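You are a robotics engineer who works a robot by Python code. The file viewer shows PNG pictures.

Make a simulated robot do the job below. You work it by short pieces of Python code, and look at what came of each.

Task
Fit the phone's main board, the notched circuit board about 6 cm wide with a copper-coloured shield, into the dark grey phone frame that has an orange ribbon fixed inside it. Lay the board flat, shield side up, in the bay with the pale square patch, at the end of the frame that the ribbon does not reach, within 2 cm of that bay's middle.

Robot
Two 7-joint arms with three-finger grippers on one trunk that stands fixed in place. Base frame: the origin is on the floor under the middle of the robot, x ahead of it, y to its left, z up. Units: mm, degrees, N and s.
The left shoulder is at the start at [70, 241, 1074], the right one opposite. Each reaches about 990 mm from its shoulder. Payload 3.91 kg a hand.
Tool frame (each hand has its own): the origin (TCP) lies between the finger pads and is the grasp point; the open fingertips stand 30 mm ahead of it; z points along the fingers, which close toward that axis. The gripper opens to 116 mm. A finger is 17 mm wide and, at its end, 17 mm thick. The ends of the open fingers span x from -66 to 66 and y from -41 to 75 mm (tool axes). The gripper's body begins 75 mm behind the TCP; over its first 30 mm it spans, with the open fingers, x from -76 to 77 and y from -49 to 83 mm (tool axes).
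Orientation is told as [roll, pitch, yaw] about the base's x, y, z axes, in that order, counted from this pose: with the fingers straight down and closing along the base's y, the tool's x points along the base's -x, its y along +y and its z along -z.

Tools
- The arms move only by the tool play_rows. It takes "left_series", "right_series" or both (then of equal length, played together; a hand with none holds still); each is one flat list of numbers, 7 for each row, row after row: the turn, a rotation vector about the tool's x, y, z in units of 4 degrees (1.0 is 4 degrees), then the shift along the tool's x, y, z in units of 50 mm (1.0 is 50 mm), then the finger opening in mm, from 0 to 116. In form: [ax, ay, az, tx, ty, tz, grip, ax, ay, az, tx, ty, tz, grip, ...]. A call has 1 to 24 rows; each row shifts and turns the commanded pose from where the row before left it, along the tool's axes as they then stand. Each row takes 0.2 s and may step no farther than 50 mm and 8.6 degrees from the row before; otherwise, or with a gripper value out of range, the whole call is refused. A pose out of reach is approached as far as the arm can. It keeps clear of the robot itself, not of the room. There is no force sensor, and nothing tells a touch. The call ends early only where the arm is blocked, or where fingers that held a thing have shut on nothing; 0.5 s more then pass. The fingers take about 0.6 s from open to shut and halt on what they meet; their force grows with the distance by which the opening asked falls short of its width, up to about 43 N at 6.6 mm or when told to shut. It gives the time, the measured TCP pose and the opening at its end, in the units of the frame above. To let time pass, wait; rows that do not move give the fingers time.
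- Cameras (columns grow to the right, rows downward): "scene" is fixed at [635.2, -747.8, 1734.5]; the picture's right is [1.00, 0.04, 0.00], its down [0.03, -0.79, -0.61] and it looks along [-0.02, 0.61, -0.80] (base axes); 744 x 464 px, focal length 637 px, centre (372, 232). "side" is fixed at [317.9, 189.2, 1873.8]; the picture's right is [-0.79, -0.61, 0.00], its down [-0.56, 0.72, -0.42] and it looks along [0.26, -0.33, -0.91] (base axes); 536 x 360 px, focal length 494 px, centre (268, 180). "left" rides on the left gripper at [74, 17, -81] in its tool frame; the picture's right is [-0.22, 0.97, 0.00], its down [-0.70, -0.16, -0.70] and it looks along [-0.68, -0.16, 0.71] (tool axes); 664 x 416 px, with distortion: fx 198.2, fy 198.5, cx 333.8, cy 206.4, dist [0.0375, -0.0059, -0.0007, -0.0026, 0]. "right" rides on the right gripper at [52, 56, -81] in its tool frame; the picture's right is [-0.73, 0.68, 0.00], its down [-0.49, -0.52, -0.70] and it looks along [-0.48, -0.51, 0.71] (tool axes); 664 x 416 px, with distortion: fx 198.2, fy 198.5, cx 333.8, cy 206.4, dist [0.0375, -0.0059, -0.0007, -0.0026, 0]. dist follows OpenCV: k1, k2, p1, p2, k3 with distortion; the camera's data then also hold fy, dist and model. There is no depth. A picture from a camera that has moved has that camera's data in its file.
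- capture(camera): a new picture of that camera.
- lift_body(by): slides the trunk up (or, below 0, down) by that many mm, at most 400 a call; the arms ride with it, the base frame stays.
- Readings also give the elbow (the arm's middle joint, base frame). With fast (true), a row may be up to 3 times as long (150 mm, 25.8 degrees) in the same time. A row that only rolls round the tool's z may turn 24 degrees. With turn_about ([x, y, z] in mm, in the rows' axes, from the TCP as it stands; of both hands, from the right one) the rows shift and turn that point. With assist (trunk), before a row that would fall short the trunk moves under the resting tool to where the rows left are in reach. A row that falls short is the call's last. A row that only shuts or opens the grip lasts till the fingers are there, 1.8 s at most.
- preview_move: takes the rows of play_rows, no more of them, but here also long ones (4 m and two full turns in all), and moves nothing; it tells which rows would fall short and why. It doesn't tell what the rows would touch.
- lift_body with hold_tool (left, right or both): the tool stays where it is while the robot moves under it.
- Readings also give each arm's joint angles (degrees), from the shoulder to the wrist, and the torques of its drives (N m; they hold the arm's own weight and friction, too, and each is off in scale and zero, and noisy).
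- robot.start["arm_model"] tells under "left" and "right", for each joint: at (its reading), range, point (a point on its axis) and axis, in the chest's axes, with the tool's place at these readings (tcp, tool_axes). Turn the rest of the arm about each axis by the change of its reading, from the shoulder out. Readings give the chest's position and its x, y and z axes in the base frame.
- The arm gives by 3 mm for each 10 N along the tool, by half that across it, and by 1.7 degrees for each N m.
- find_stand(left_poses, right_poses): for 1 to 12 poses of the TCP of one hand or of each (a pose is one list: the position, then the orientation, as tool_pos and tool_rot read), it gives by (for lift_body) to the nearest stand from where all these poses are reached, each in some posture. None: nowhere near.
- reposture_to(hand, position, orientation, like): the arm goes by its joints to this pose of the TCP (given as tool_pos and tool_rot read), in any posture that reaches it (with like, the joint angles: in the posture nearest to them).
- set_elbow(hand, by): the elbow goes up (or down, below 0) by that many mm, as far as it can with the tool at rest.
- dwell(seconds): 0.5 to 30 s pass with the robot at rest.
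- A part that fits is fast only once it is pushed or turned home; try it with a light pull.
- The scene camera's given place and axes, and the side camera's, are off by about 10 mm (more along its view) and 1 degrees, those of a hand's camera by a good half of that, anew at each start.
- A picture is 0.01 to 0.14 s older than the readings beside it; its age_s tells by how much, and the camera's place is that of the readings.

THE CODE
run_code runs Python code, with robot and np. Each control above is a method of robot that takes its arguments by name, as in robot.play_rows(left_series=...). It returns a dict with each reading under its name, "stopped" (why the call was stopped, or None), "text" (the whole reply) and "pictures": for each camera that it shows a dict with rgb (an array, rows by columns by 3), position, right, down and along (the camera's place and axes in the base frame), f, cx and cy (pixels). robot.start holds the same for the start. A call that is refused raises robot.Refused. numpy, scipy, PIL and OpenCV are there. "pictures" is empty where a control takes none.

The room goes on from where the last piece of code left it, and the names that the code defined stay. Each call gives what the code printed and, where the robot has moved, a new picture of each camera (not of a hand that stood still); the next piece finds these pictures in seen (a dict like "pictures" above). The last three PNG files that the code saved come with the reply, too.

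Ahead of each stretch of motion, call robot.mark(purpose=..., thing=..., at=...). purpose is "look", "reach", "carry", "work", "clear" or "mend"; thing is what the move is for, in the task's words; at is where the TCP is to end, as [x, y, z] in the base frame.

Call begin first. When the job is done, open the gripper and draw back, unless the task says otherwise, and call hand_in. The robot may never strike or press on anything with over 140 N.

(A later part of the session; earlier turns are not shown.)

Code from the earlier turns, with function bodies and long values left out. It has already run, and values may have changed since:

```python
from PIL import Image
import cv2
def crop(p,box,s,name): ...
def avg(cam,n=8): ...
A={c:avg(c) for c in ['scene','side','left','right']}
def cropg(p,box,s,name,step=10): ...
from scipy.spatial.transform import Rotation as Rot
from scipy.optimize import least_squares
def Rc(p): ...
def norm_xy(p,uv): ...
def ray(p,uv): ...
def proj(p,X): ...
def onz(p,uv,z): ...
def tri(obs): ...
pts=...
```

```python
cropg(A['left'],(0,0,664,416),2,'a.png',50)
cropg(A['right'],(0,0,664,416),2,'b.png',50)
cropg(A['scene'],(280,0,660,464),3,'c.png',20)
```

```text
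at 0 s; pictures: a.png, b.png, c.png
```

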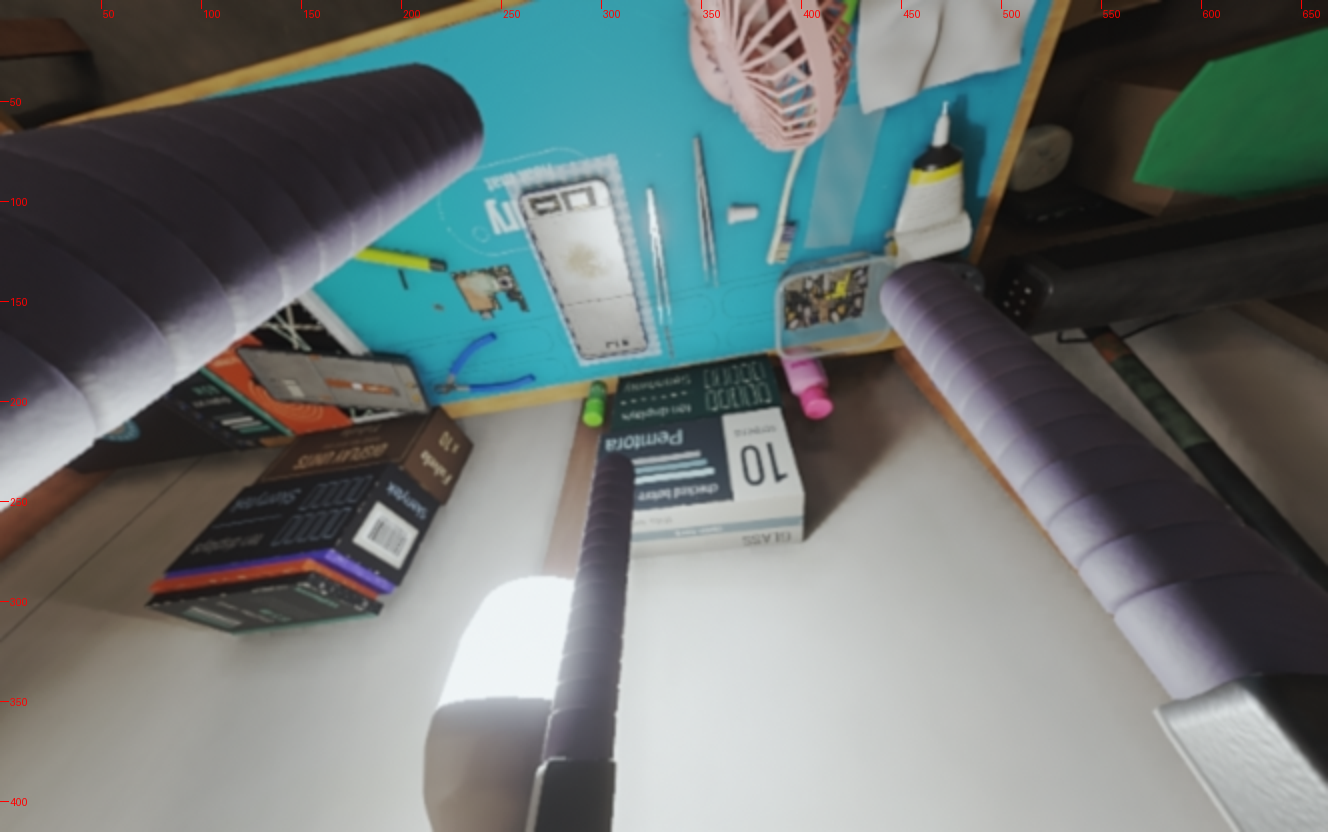

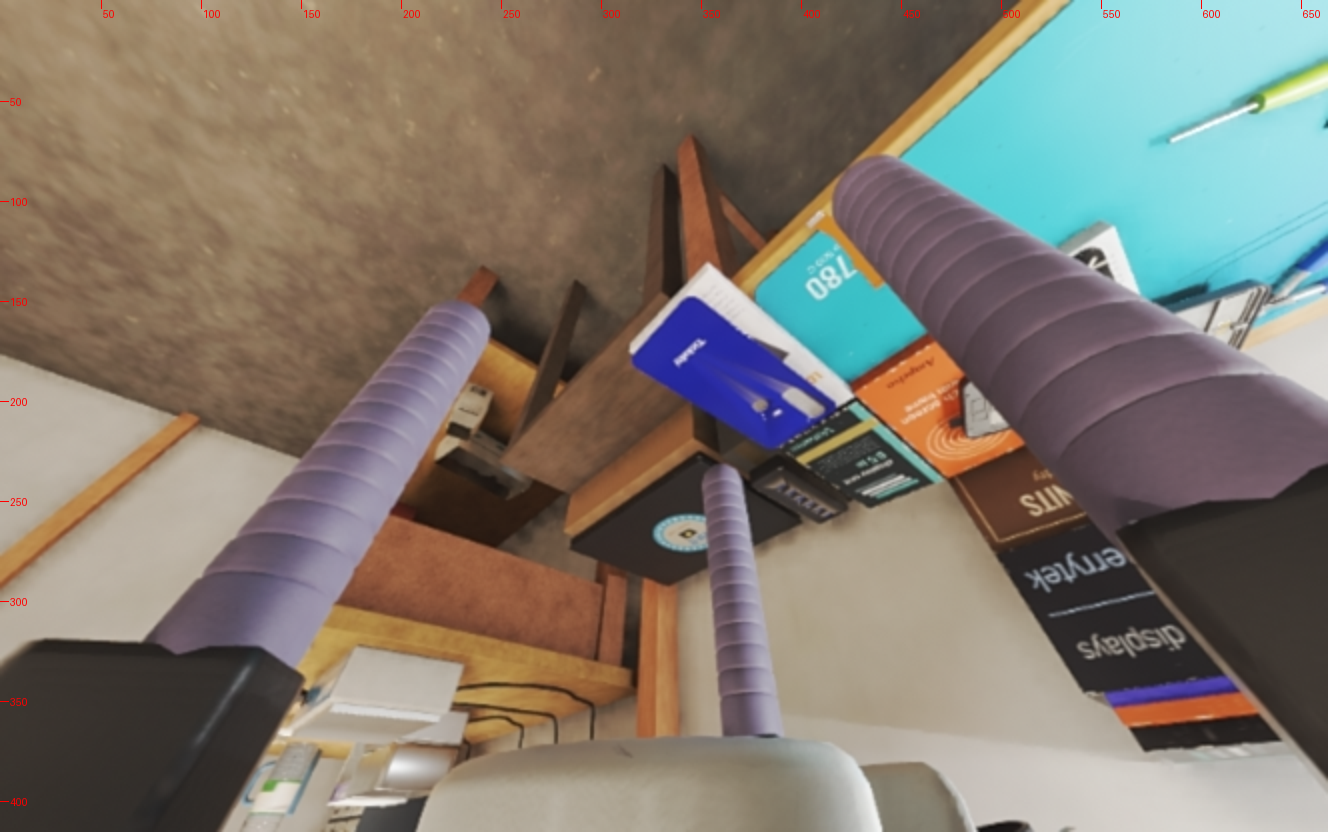

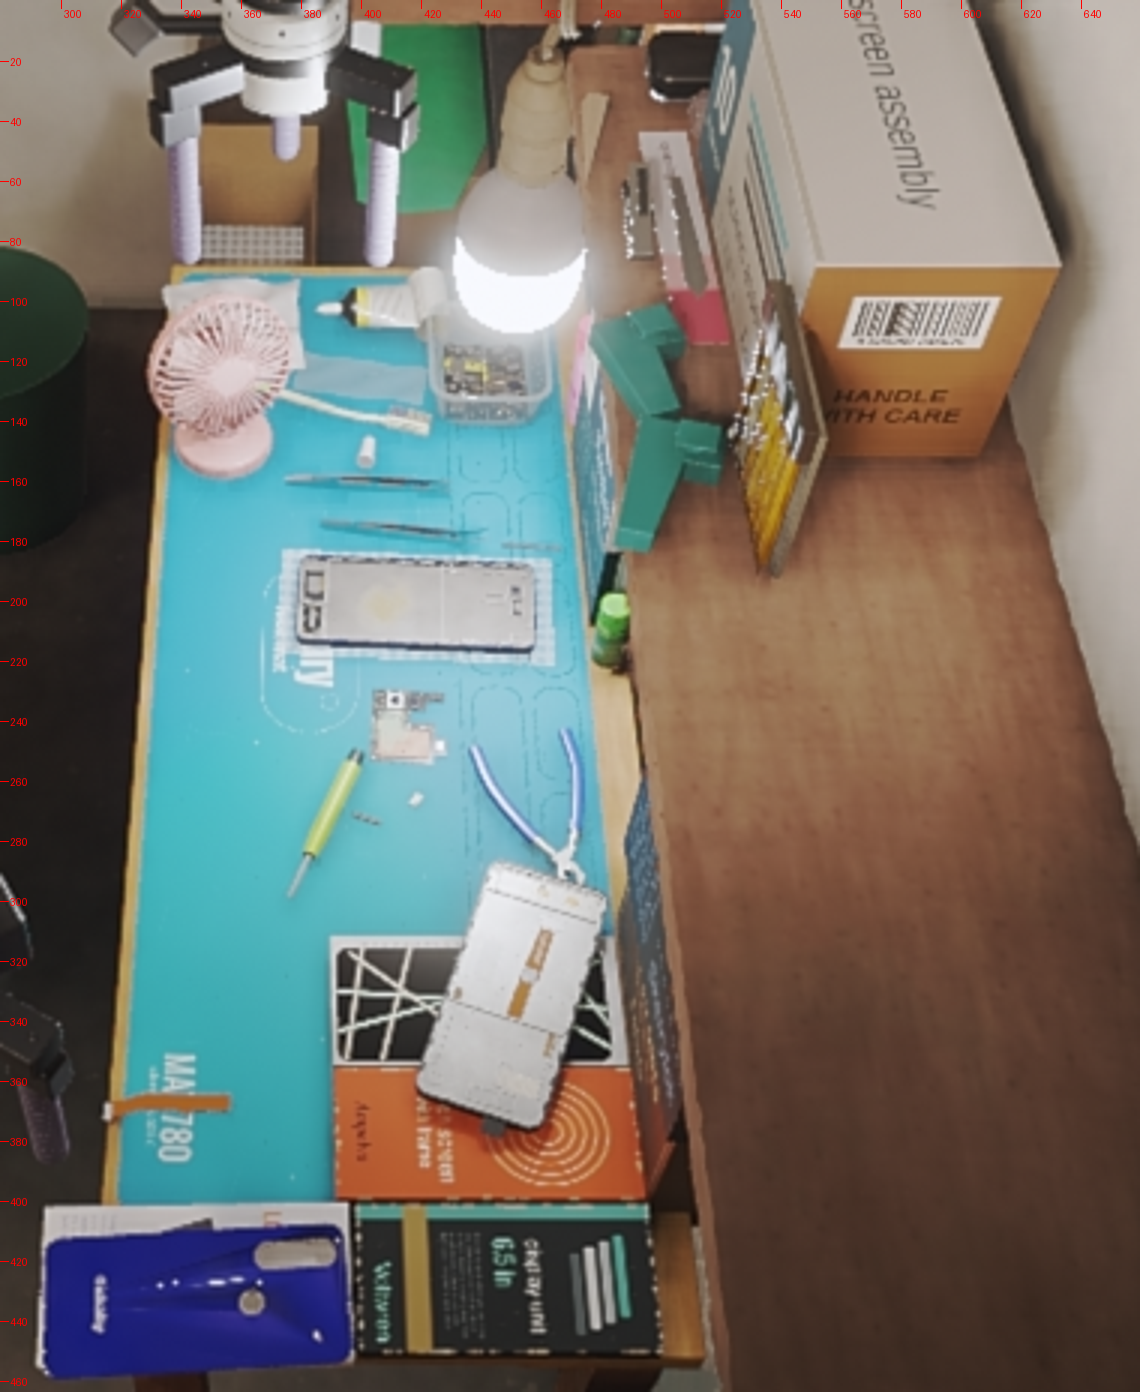

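```python
from PIL import ImageDraw
R0=np.diag([-1.,1,-1])
def toolR(rpy): return Rot.from_euler('xyz',rpy,degrees=True).as_matrix()@R0
S=robot.start
def fcent(op,z=30):
    r=op/2+8.5
    return np.array([[r*np.cos(a),r*np.sin(a),z] for a in np.radians([90,210,330])])
def finger_rings(pos,rot,op,zs=(30,20,0,-20,-40)):
    R=toolR(rot); out=[]
    t=np.linspace(0,2*np.pi,40)
    for z in zs:
        for c in fcent(op,z):
            out.append((c+np.c_[8.5*np.cos(t),8.5*np.sin(t),0*t])@R.T+pos)
    return out
def overlay(p,box,s,name,curves,step=10,cols=None):
    cropg(p,box,s,name,step); im=Image.open(name); d=ImageDraw.Draw(im)
    for i,c in enumerate(curves):
        uv=(proj(p,c)-box[:2]+0.5)*s
        col=cols[i] if cols else 'lime'
        if len(uv)==1: d.ellipse([uv[0,0]-3,uv[0,1]-3,uv[0,0]+3,uv[0,1]+3],outline=col)
        else: d.line([tuple(x) for x in uv],fill=col)
    im.save(name)
fr=finger_rings(np.array(S['right_tool_pos']),S['right_tool_rot'],116)
fl=finger_rings(np.array(S['left_tool_pos']),S['left_tool_rot'],116)
overlay(A['right'],(130,50,560,330),3,'a.png',fr,50)
overlay(A['left'],(130,10,560,330),3,'b.png',fl,50)
overlay(A['scene'],(170,0,450,400),3,'c.png',fl+fr,50)
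```

```text
at 0 s; pictures: a.png, b.png, c.png
```

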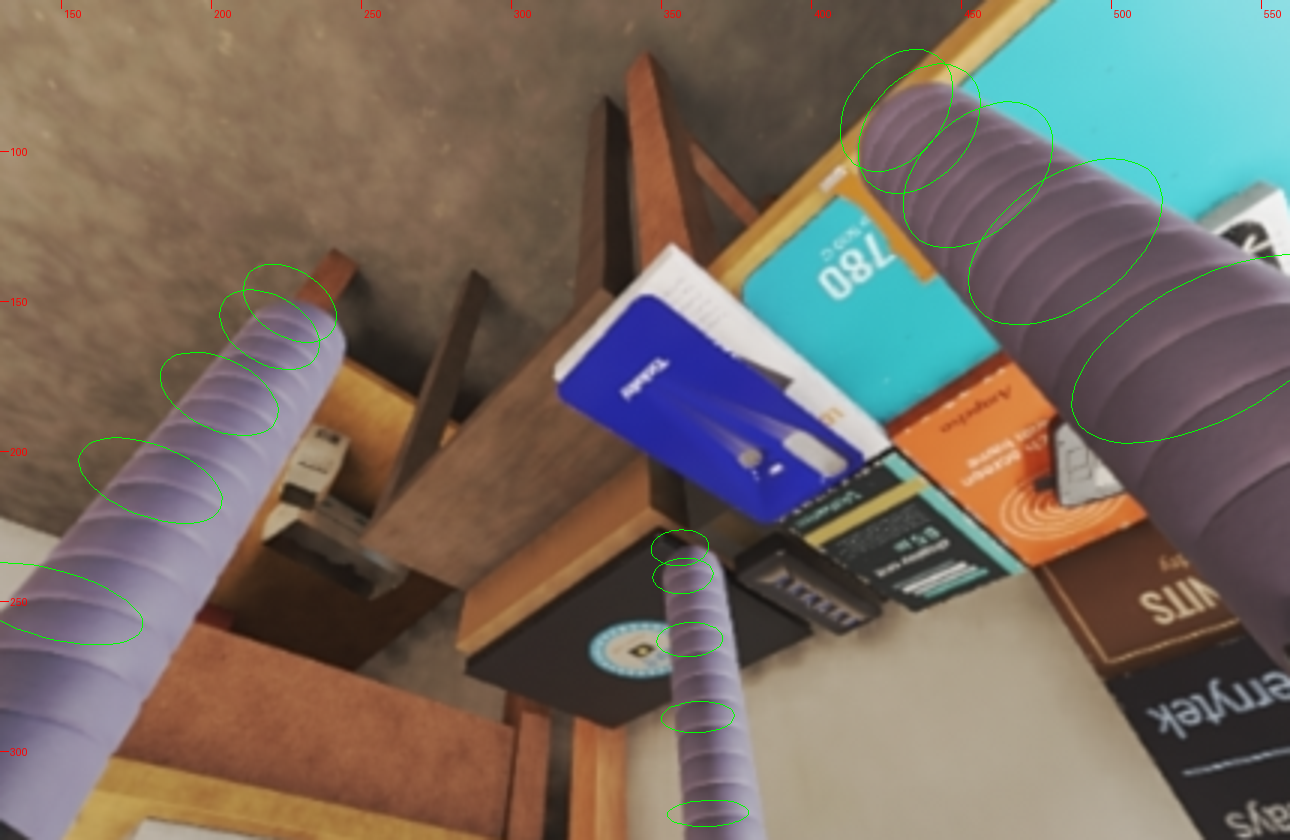

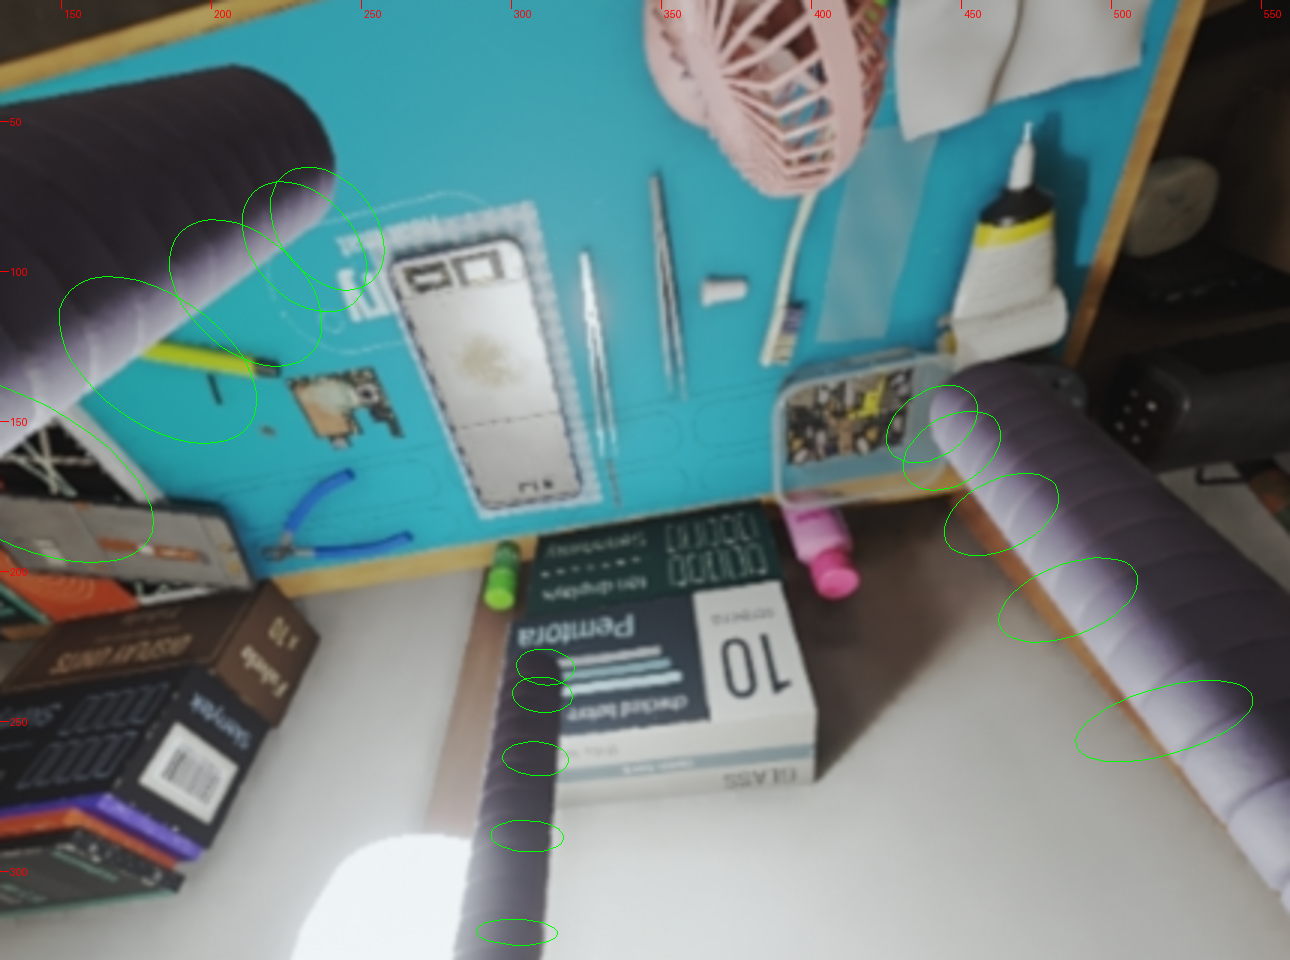

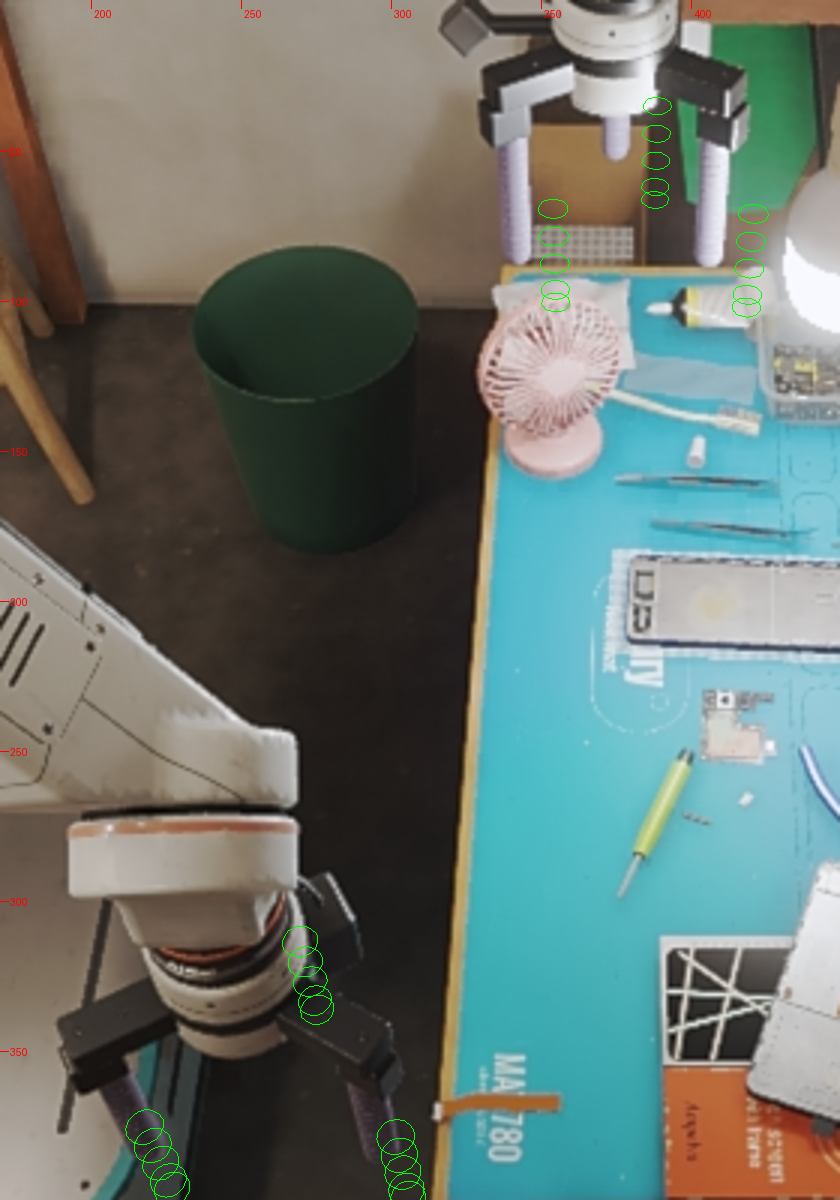

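```python
from scipy.ndimage import map_coordinates, gaussian_filter
def camtool(p,pos,rot):
    R=toolR(rot); q=dict(p); q['position']=R.T@(np.array(p['position'])-pos)
    for k in ['right','down','along']: q[k]=R.T@p[k]
    return q
def adj(p,x):
    q=dict(p); dR=Rot.from_rotvec(np.radians(x[3:6])).as_matrix(); q['position']=np.array(p['position'])+x[:3]
    for k in ['right','down','along']: q[k]=dR@p[k]
    return q
def camworld(ct,pos,rot,rgb=None):
    R=toolR(rot); q=dict(ct); q['position']=R@ct['position']+pos
    for k in ['right','down','along']: q[k]=R@ct[k]
    if rgb is not None: q['rgb']=rgb
    return q
CT={h:camtool(A[h],np.array(S[h+'_tool_pos']),S[h+'_tool_rot']) for h in ['left','right']}
for h in CT: print(CT[h]['position'])
def rays(p,uv):
    xy=norm_xy(p,uv); d=np.c_[xy,np.ones(len(xy))]@Rc(p).T; return d/np.linalg.norm(d,axis=1)[:,None]
def sdf_f(X,c,r,rho,zend):
    a=np.hypot(X[...,0]-c[0],X[...,1]-c[1])-(r-rho); b=X[...,2]-(zend-rho)
    return np.minimum(np.maximum(a,b),0)+np.hypot(np.maximum(a,0),np.maximum(b,0))-rho
def sil_res(ct,uv,c,r=8.5,rho=1.,zend=30):
    d=rays(ct,uv); o=ct['position']
    lo=np.zeros(len(d)); hi=np.full(len(d),2500.)
    for i in range(45):
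        m1=lo+(hi-lo)/3; m2=hi-(hi-lo)/3
        k=sdf_f(o+d*m1[:,None],c,r,rho,zend)<sdf_f(o+d*m2[:,None],c,r,rho,zend)
        hi=np.where(k,m2,hi); lo=np.where(k,lo,m1)
    t=(lo+hi)/2
    return sdf_f(o+d*t[:,None],c,r,rho,zend)/t*ct['f']
man={'right':{2:[(148,637),(240,528),(330,422),(425,315),(303,660),(360,560),(430,440),(488,337),(450,300),(475,306)],
 1:[(703,490),(712,620),(722,725),(741,485),(760,600),(780,720),(722,463)],
 0:[(838,222),(920,325),(1030,450),(1100,525),(900,160),(1060,248),(1240,347),(1320,392),(850,168),(835,190)]},
 'left':{2:[(20,132),(200,98),(400,65),(10,505),(200,372),(440,190),(455,82),(482,125)],
 1:[(597,470),(575,580),(548,740),(633,475),(627,600),(615,750),(615,452)],
 0:[(888,318),(1000,465),(1110,610),(960,280),(1100,390),(1300,575),(920,262),(884,285)]}}
XM={}
for h in man:
    def f(x):
        ct=adj(CT[h],x); return np.concatenate([sil_res(ct,np.array(v)/2-0.5,fcent(115.9)[k]) for k,v in man[h].items()])
    r=least_squares(f,np.zeros(6),diff_step=None,x_scale=1,jac='3-point'); XM[h]=r.x; print(h,r.x,r.fun)
ft=finger_rings(np.zeros(3),[0,180,0],116)
overlay(adj(CT['right'],XM['right']),(130,50,560,330),3,'a.png',ft,50)
overlay(adj(CT['left'],XM['left']),(130,10,560,330),3,'b.png',ft,50)
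```

```text
[ 74.1  17.3 -80.1]
[ 52.1  55.1 -79.9]
right [ 3.6  0.7  4.4 -0.2 -0.2  0.6] [-0.6 -0.1  0.3 -0.8  0.  -0.5 -0.4 -0.5 -1.1  0.2 -0.4  0.3 -0.4 -0.3 -0.5 -0.6  1.5 -0.7  0.8  0.5 -0.3 -0.7  0.1  0.5  0.5 -0.5 -0.4]
left [-11.   -3.   11.8   0.1  -0.2  -0.8] [-0.1  0.1 -0.5 -0.6  0.5 -0.1 -0.9 -0.2 -1.3  0.1 -0.4 -1.9 -0.3 -0.4  2.  -0.3 -1.  -0.9 -1.1  1.2 -1.1 -1.3 -0.2]
at 0 s; pictures: a.png, b.png
```

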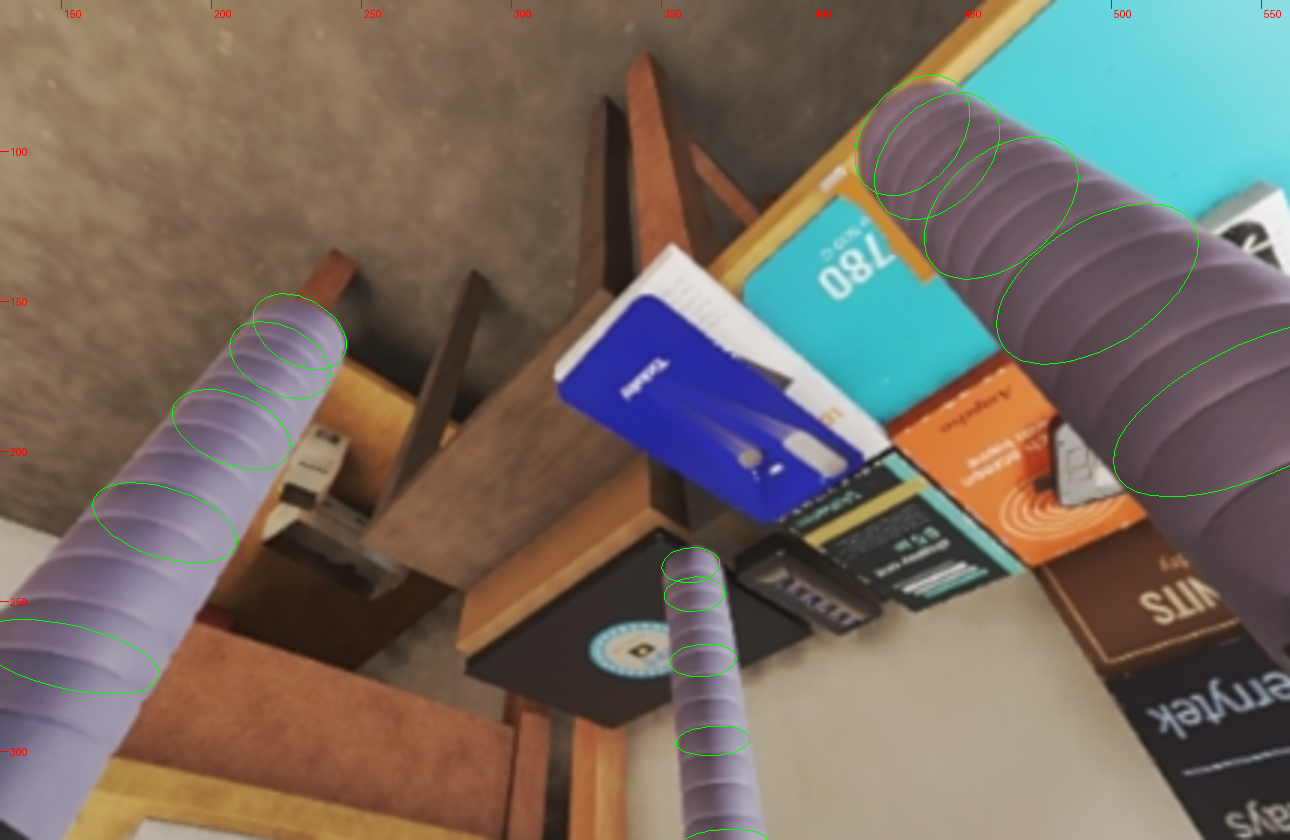

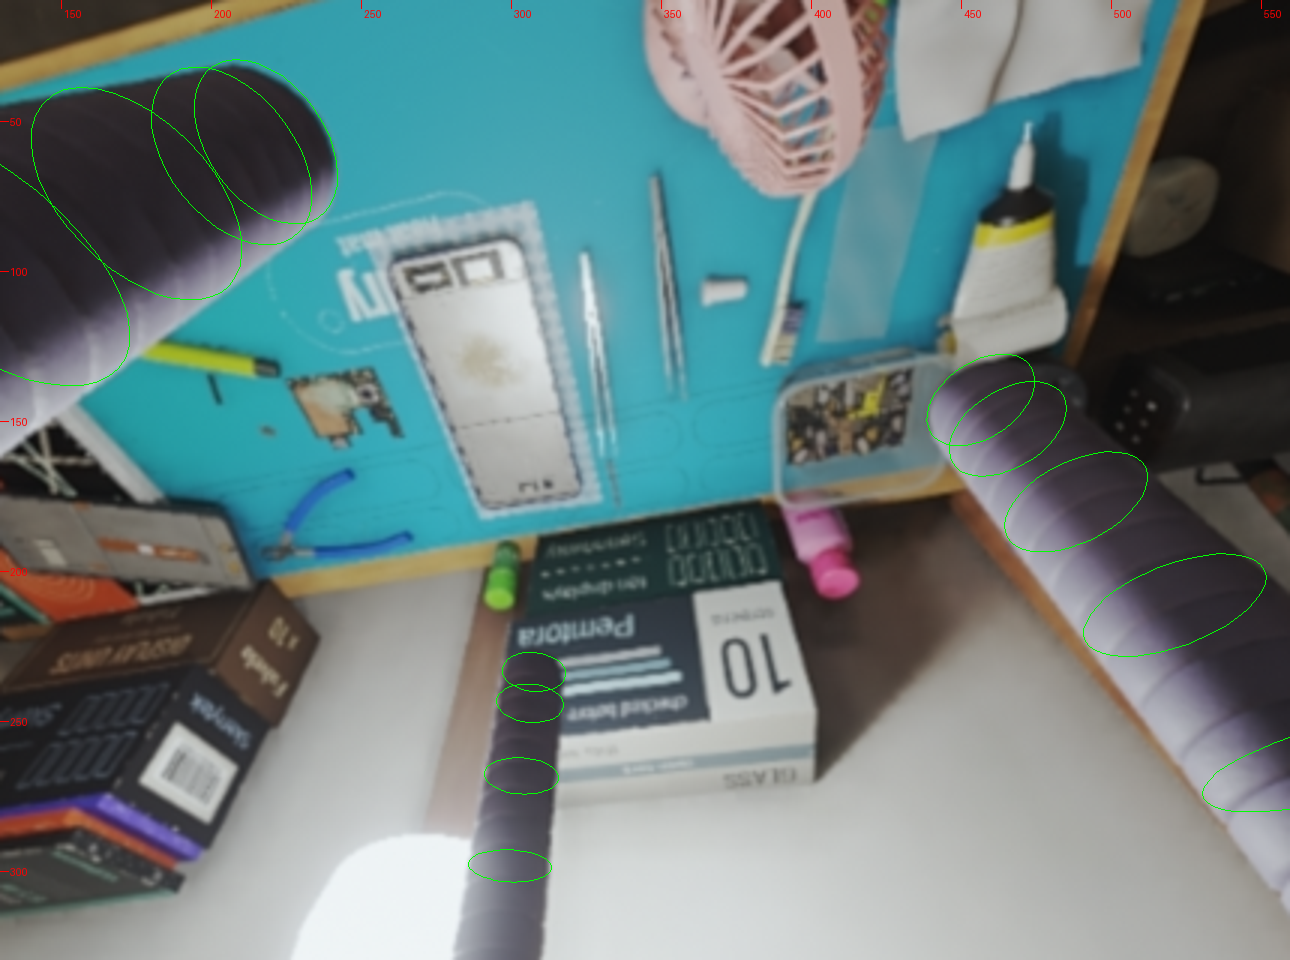

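```python
np.set_printoptions(precision=2,suppress=True,linewidth=160)
def sil_pts(ct,c,zmin=-35,r=8.5,rho=1.,n=25):
    o=ct['position']; v=o[:2]-c[:2]; D=np.linalg.norm(v); a0=np.arctan2(v[1],v[0]); da=np.arccos(r/D)
    X=[];Y=[]
    for sg in (1,-1):
        a=a0+sg*da; e=np.array([np.cos(a),np.sin(a),0])
        for z in np.linspace(zmin,27,n):
            X.append(np.r_[c[:2],z]+r*e); Y.append(X[-1]+[0,0,.5])
    for a in np.linspace(a0+da+.1,a0-da+2*np.pi-.1,16)[:0]: pass
    for a in np.linspace(a0-da+.1,a0+da-.1,18):
        e=np.array([np.cos(a),np.sin(a),0]); X.append(np.r_[c[:2],29.5]+(r-.4)*e); Y.append(X[-1]+.3*np.array([-e[1],e[0],0]))
    u=proj(ct,X); t=proj(ct,Y)-u; t/=np.linalg.norm(t,axis=1)[:,None]
    return u,np.c_[-t[:,1],t[:,0]]
def edge_refine(rgb,u,n,w=3.5):
    im=rgb.astype(float); s=np.arange(-w,w+.01,.1); out=[];ok=[]
    for p,m in zip(u,n):
        t=np.array([m[1],-m[0]]); prof=0
        for k in (-1,0,1):
            q=p+s[:,None]*m+k*t
            prof=prof+np.array([map_coordinates(im[...,c],[q[:,1],q[:,0]],order=1,mode='nearest') for c in range(3)])/3
        g=np.linalg.norm(gaussian_filter(prof,(0,6),order=(0,1),mode='nearest'),axis=0); i=g.argmax()
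        out.append(p+s[i]*m); ok.append(g[i]>1.0 and 4<i<len(s)-5 and 3<p[0]<rgb.shape[1]-4 and 3<p[1]<rgb.shape[0]-4)
    return np.array(out),np.array(ok)
EDG={}
for h in man:
    E={}
    for k in range(3):
        u,n=sil_pts(adj(CT[h],XM[h]),fcent(115.9)[k]); e,ok=edge_refine(A[h]['rgb'],u,n); E[k]=e[ok]
    EDG[h]=E
    for mode in range(2):
        def f(x):
            ct=adj(CT[h],x); return np.concatenate([sil_res(ct,v,fcent(115.9)[k],x[6] if mode else 8.5,x[7]) for k,v in E.items()])
        r=least_squares(f,np.r_[XM[h],8.5,2],loss='soft_l1',f_scale=.4,jac='3-point'); print(h,r.x,r.fun.std(),len(r.fun))
    XM[h]=r.x[:6]
cropg(A['right'],(400,65,470,135),14,'a.png')
cropg(A['left'],(180,20,260,110),12,'b.png')
```

```text
right [ 3.18  0.83 -2.05 -0.4   0.08  0.79  8.43  9.25] 0.40234770361208705 202
right [ 3.08  0.92 -1.89 -0.38  0.1   0.83  8.44  8.85] 0.38612123760826217 202
left [-11.14  -2.91   2.42   0.19   0.1   -0.82  -8.3   12.81] 0.5393161697900481 196
left [-11.09  -3.18   2.16   0.09   0.08  -0.9    8.44  13.03] 0.5471767520167812 196
at 0 s; pictures: a.png, b.png
```

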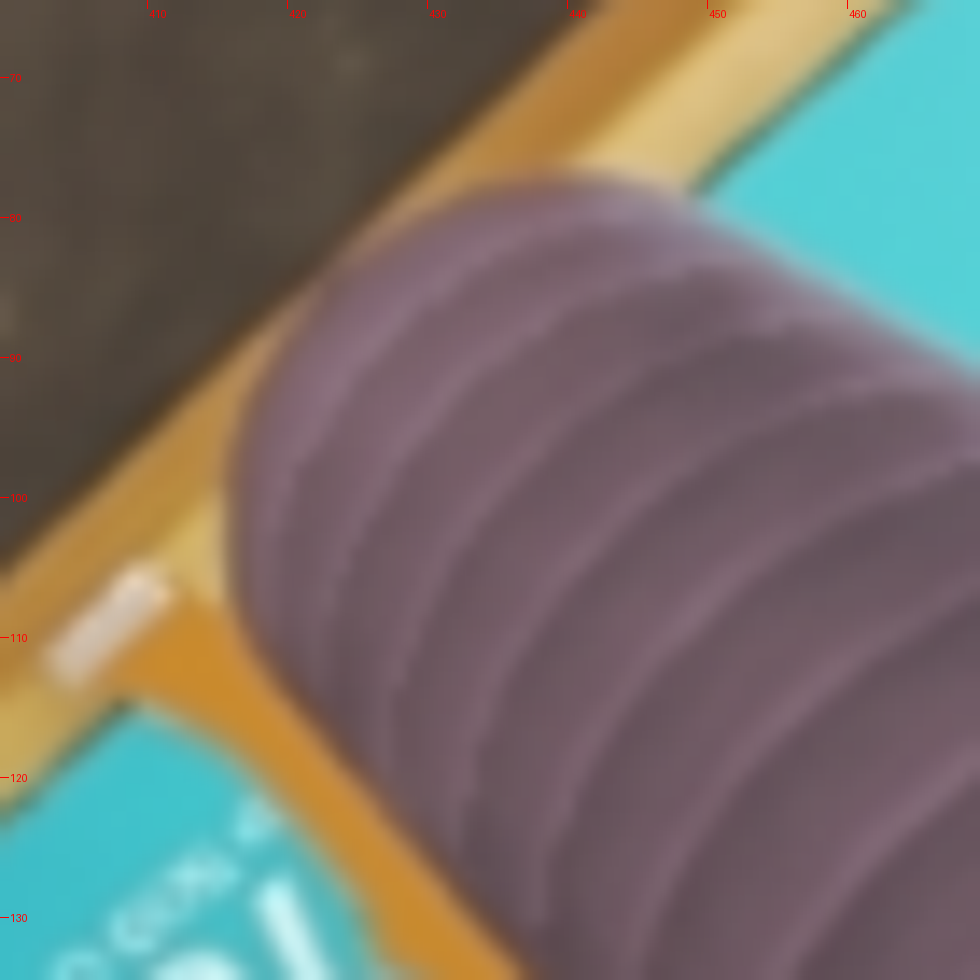

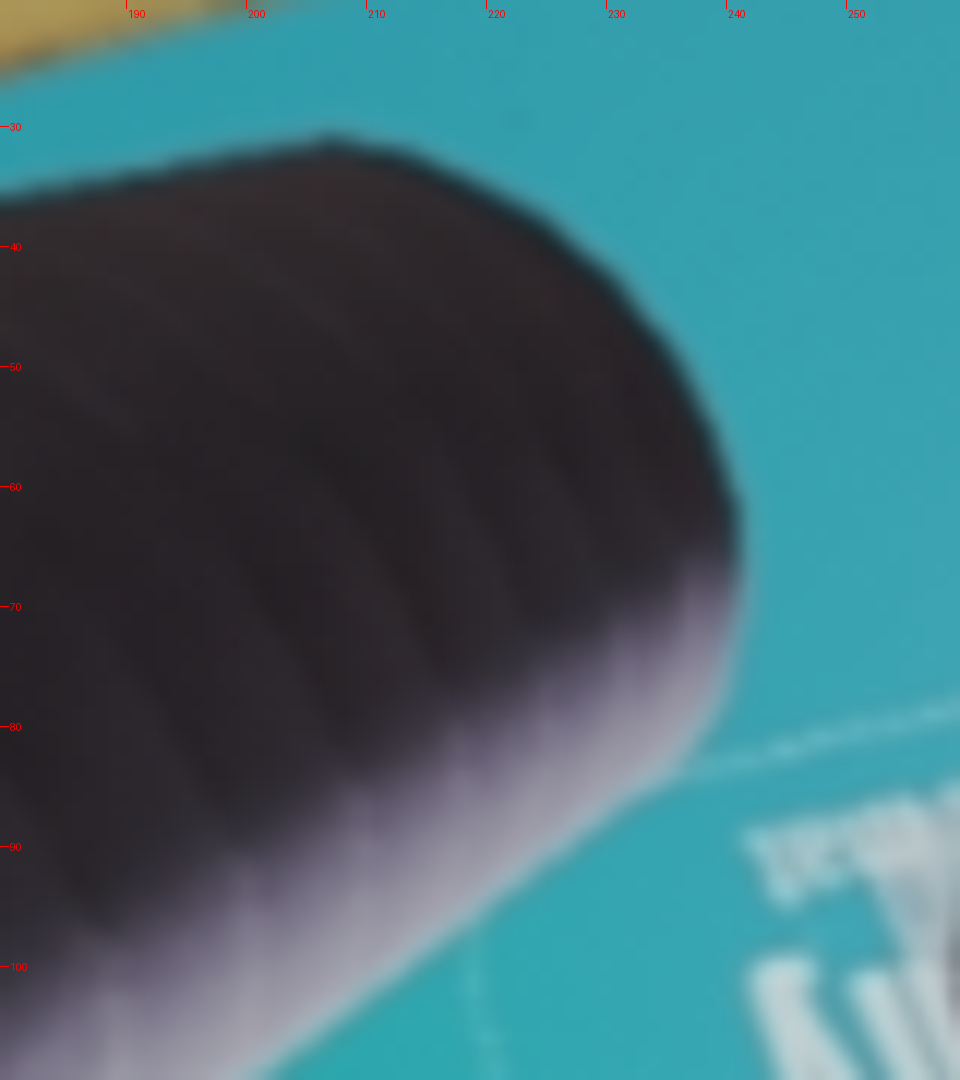

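```python
cropg(A['scene'],(330,40,420,95),14,'a.png')
p=dict(A['scene']); p['rgb']=np.clip(p['rgb'].astype(float)*2.2,0,255).astype(np.uint8)
cropg(p,(195,350,310,395),12,'b.png')
cropg(A['right'],(200,140,390,260),7,'c.png')
for h in man:
  for rho in (0.5,2,4,6,8.4):
    def f(x):
        ct=adj(CT[h],x); return np.concatenate([sil_res(ct,v,fcent(115.9)[k],8.45,rho) for k,v in EDG[h].items()])
    r=least_squares(f,XM[h],loss='soft_l1',f_scale=.4,jac='3-point'); print(h,rho,r.x,r.cost)
```

```text
right 0.5 [ 3.37  0.88  4.01 -0.34 -0.07  0.77] 11.464650717644533
right 2 [ 3.31  0.9   3.   -0.34 -0.03  0.79] 10.69841400505576
right 4 [ 3.26  0.9   1.59 -0.35  0.    0.8 ] 9.588591146832282
right 6 [ 3.2   0.91  0.18 -0.36  0.04  0.81] 8.745748855397709
right 8.4 [ 3.12  0.9  -1.54 -0.38  0.09  0.82] 8.242981326580546
left 0.5 [-11.07  -2.67  11.65   0.2   -0.03  -0.7 ] 18.84651169633395
left 2 [-11.07  -2.73  10.53   0.18  -0.01  -0.73] 17.980696050136757
left 4 [-11.08  -2.79   9.03   0.18   0.    -0.75] 16.84694461757962
left 6 [-11.08  -2.87   7.53   0.16   0.02  -0.78] 15.908412377975282
left 8.4 [-11.09  -2.97   5.73   0.14   0.05  -0.82] 15.140539583337521
at 0 s; pictures: a.png, b.png, c.png
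```

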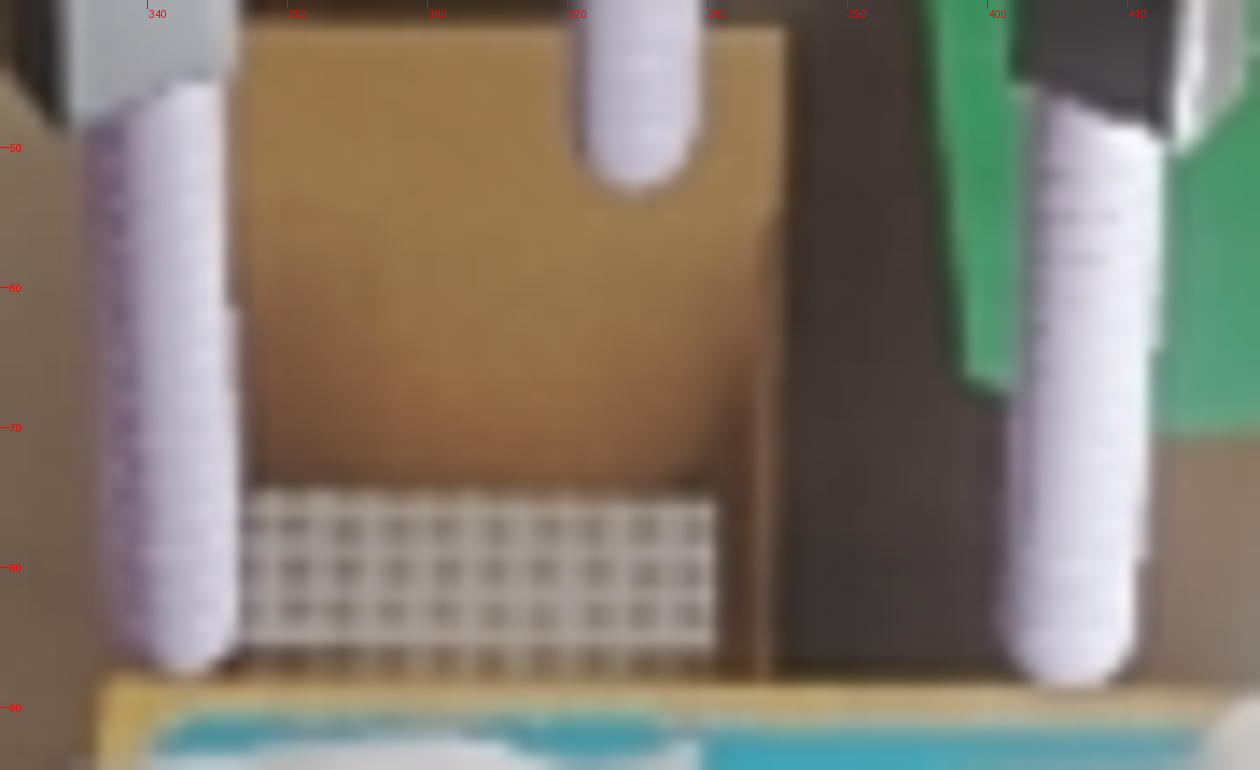

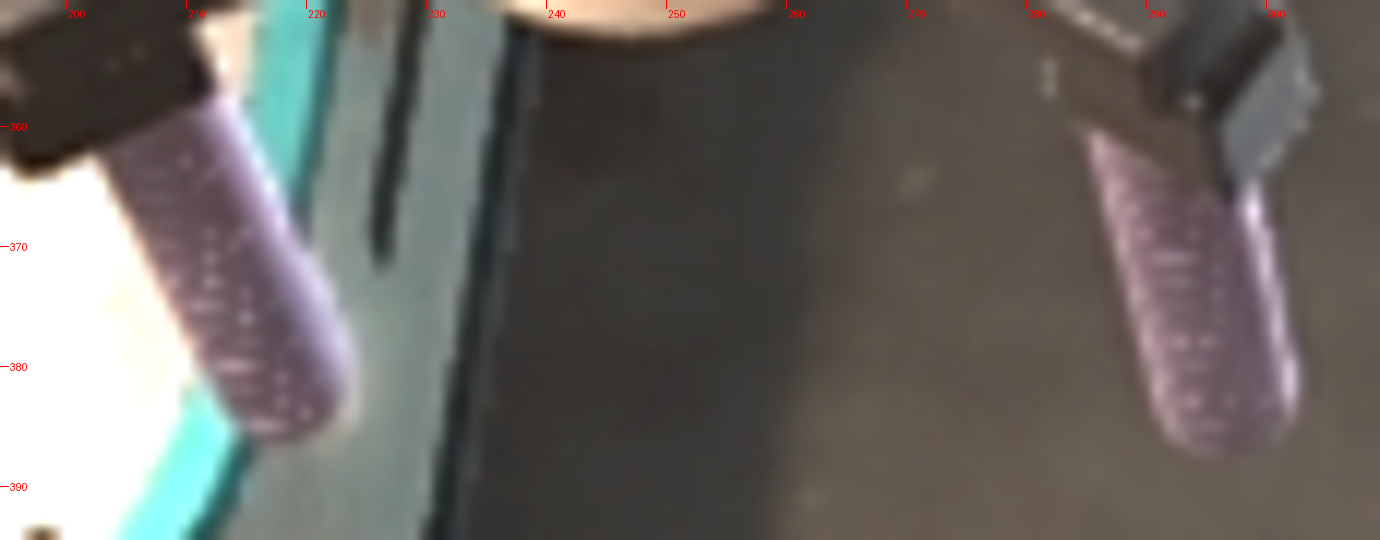

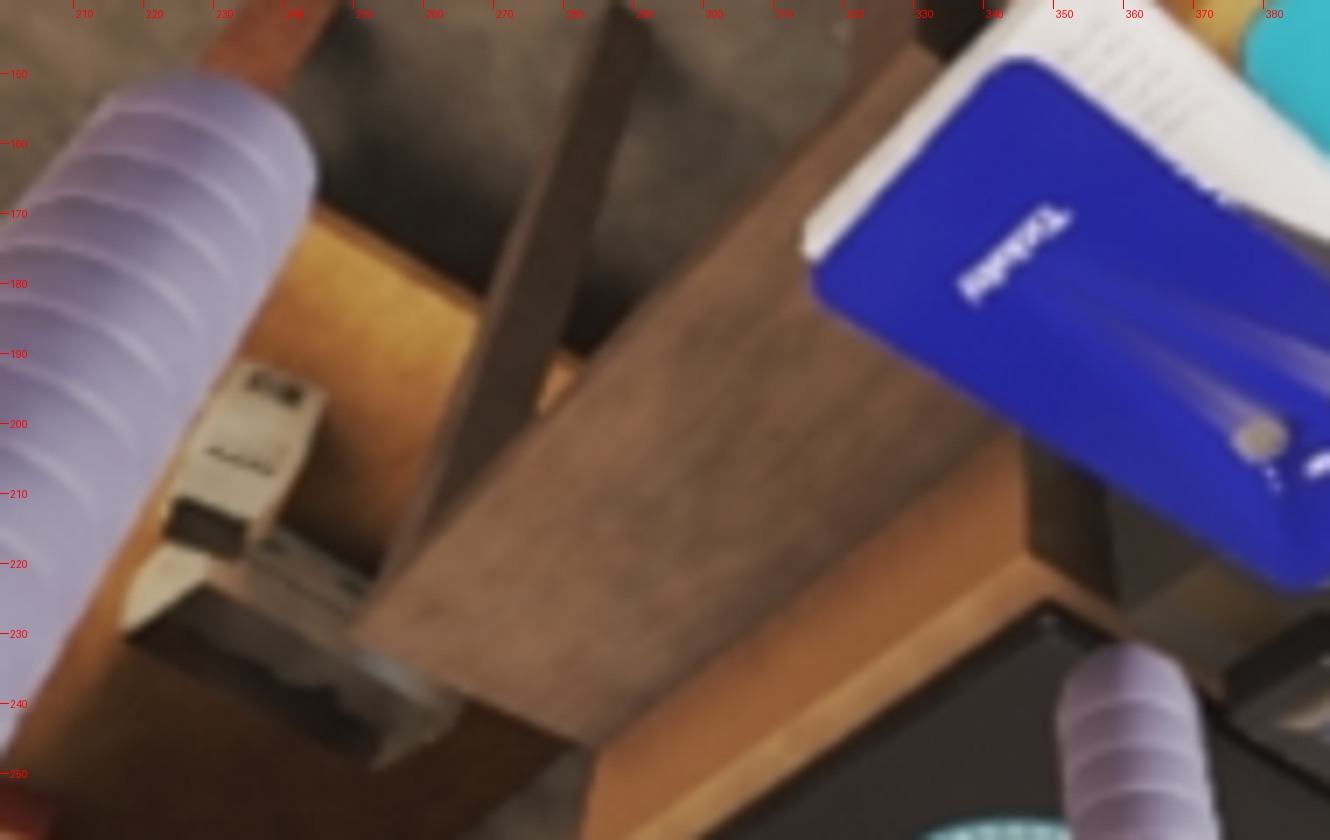

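```python
fits={}
for h in man:
  for rho in (0.5,8.4):
    def f(x):
        ct=adj(CT[h],x); return np.concatenate([sil_res(ct,v,fcent(115.9)[k],8.45,rho) for k,v in EDG[h].items()])
    fits[h,rho]=least_squares(f,XM[h],loss='soft_l1',f_scale=.4,jac='3-point').x
def tipview(h,k,box,s,gain=1.3):
    im=Image.fromarray(np.clip(A[h]['rgb']*gain,0,255).astype(np.uint8)).crop(box); im=im.resize((im.width*s,im.height*s),Image.BICUBIC); d=ImageDraw.Draw(im)
    U,V=np.meshgrid(np.arange(box[0],box[2],.1),np.arange(box[1],box[3],.7)); U2,V2=np.meshgrid(np.arange(box[0],box[2],.7),np.arange(box[1],box[3],.1))
    uv=np.r_[np.c_[U.ravel(),V.ravel()],np.c_[U2.ravel(),V2.ravel()]]
    for rho,col in ((0.5,'red'),(8.4,'lime')):
        r=sil_res(adj(CT[h],fits[h,rho]),uv,fcent(115.9)[k],8.45,rho)
        for q in (uv[abs(r)<.04]-box[:2]+.5)*s: d.ellipse([q[0]-1,q[1]-1,q[0]+1,q[1]+1],fill=col)
    return im
ims=[tipview('right',1,(345,225,375,255),20),tipview('right',2,(208,143,248,183),15),tipview('right',0,(410,70,460,120),12),
     tipview('left',1,(292,218,322,248),20,2.5),tipview('left',2,(187,27,247,87),10),tipview('left',0,(435,124,485,174),12,2)]
W=Image.new('RGB',(1800,1200))
for i,im in enumerate(ims): W.paste(im,(600*(i%3),600*(i//3)))
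W.save('a.png')
```

```text
at 0 s; pictures: a.png
```

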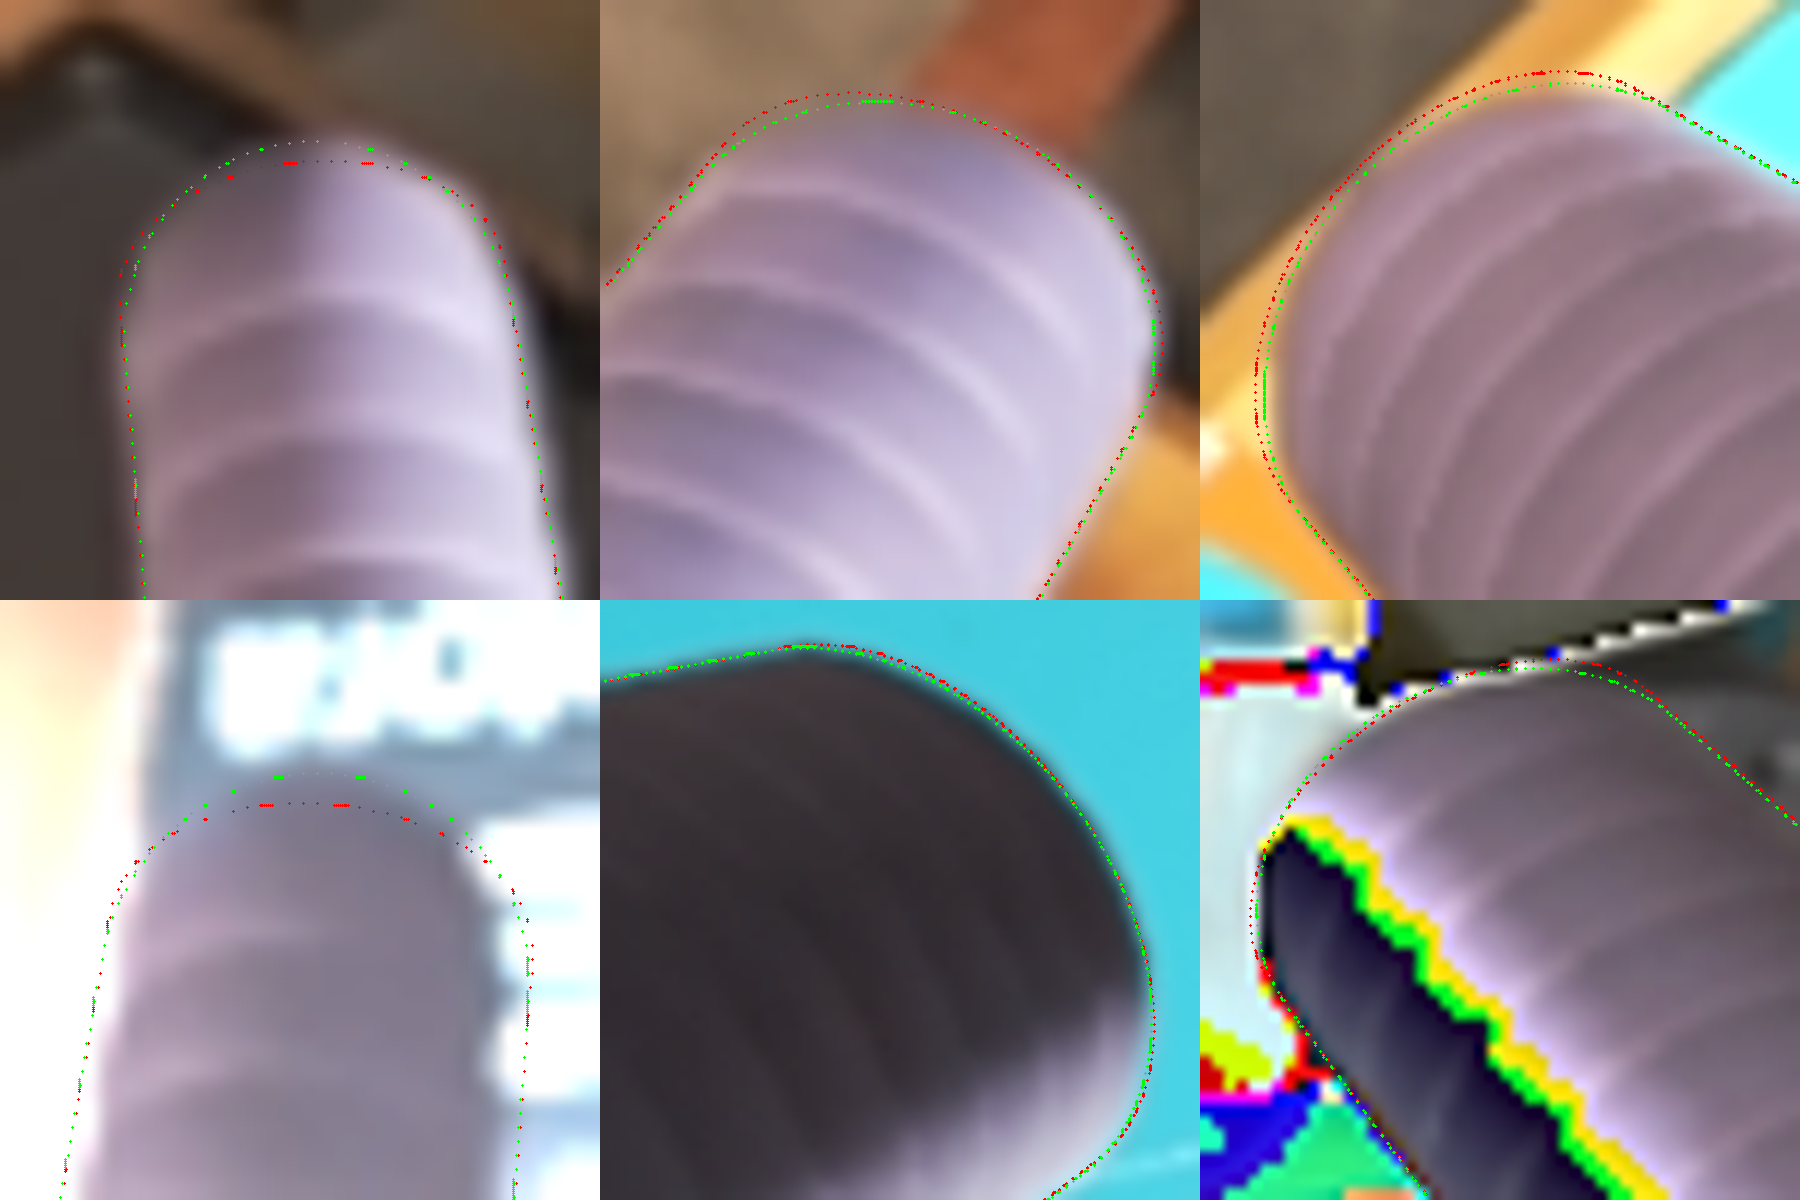

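```python
cropg(A['right'],(300,100,520,270),6,'a.png')
cropg(A['scene'],(285,340,510,464),6,'b.png')
cropg(A['side'],(210,85,360,215),8,'c.png')
```

```text
at 0 s; pictures: a.png, b.png, c.png
```

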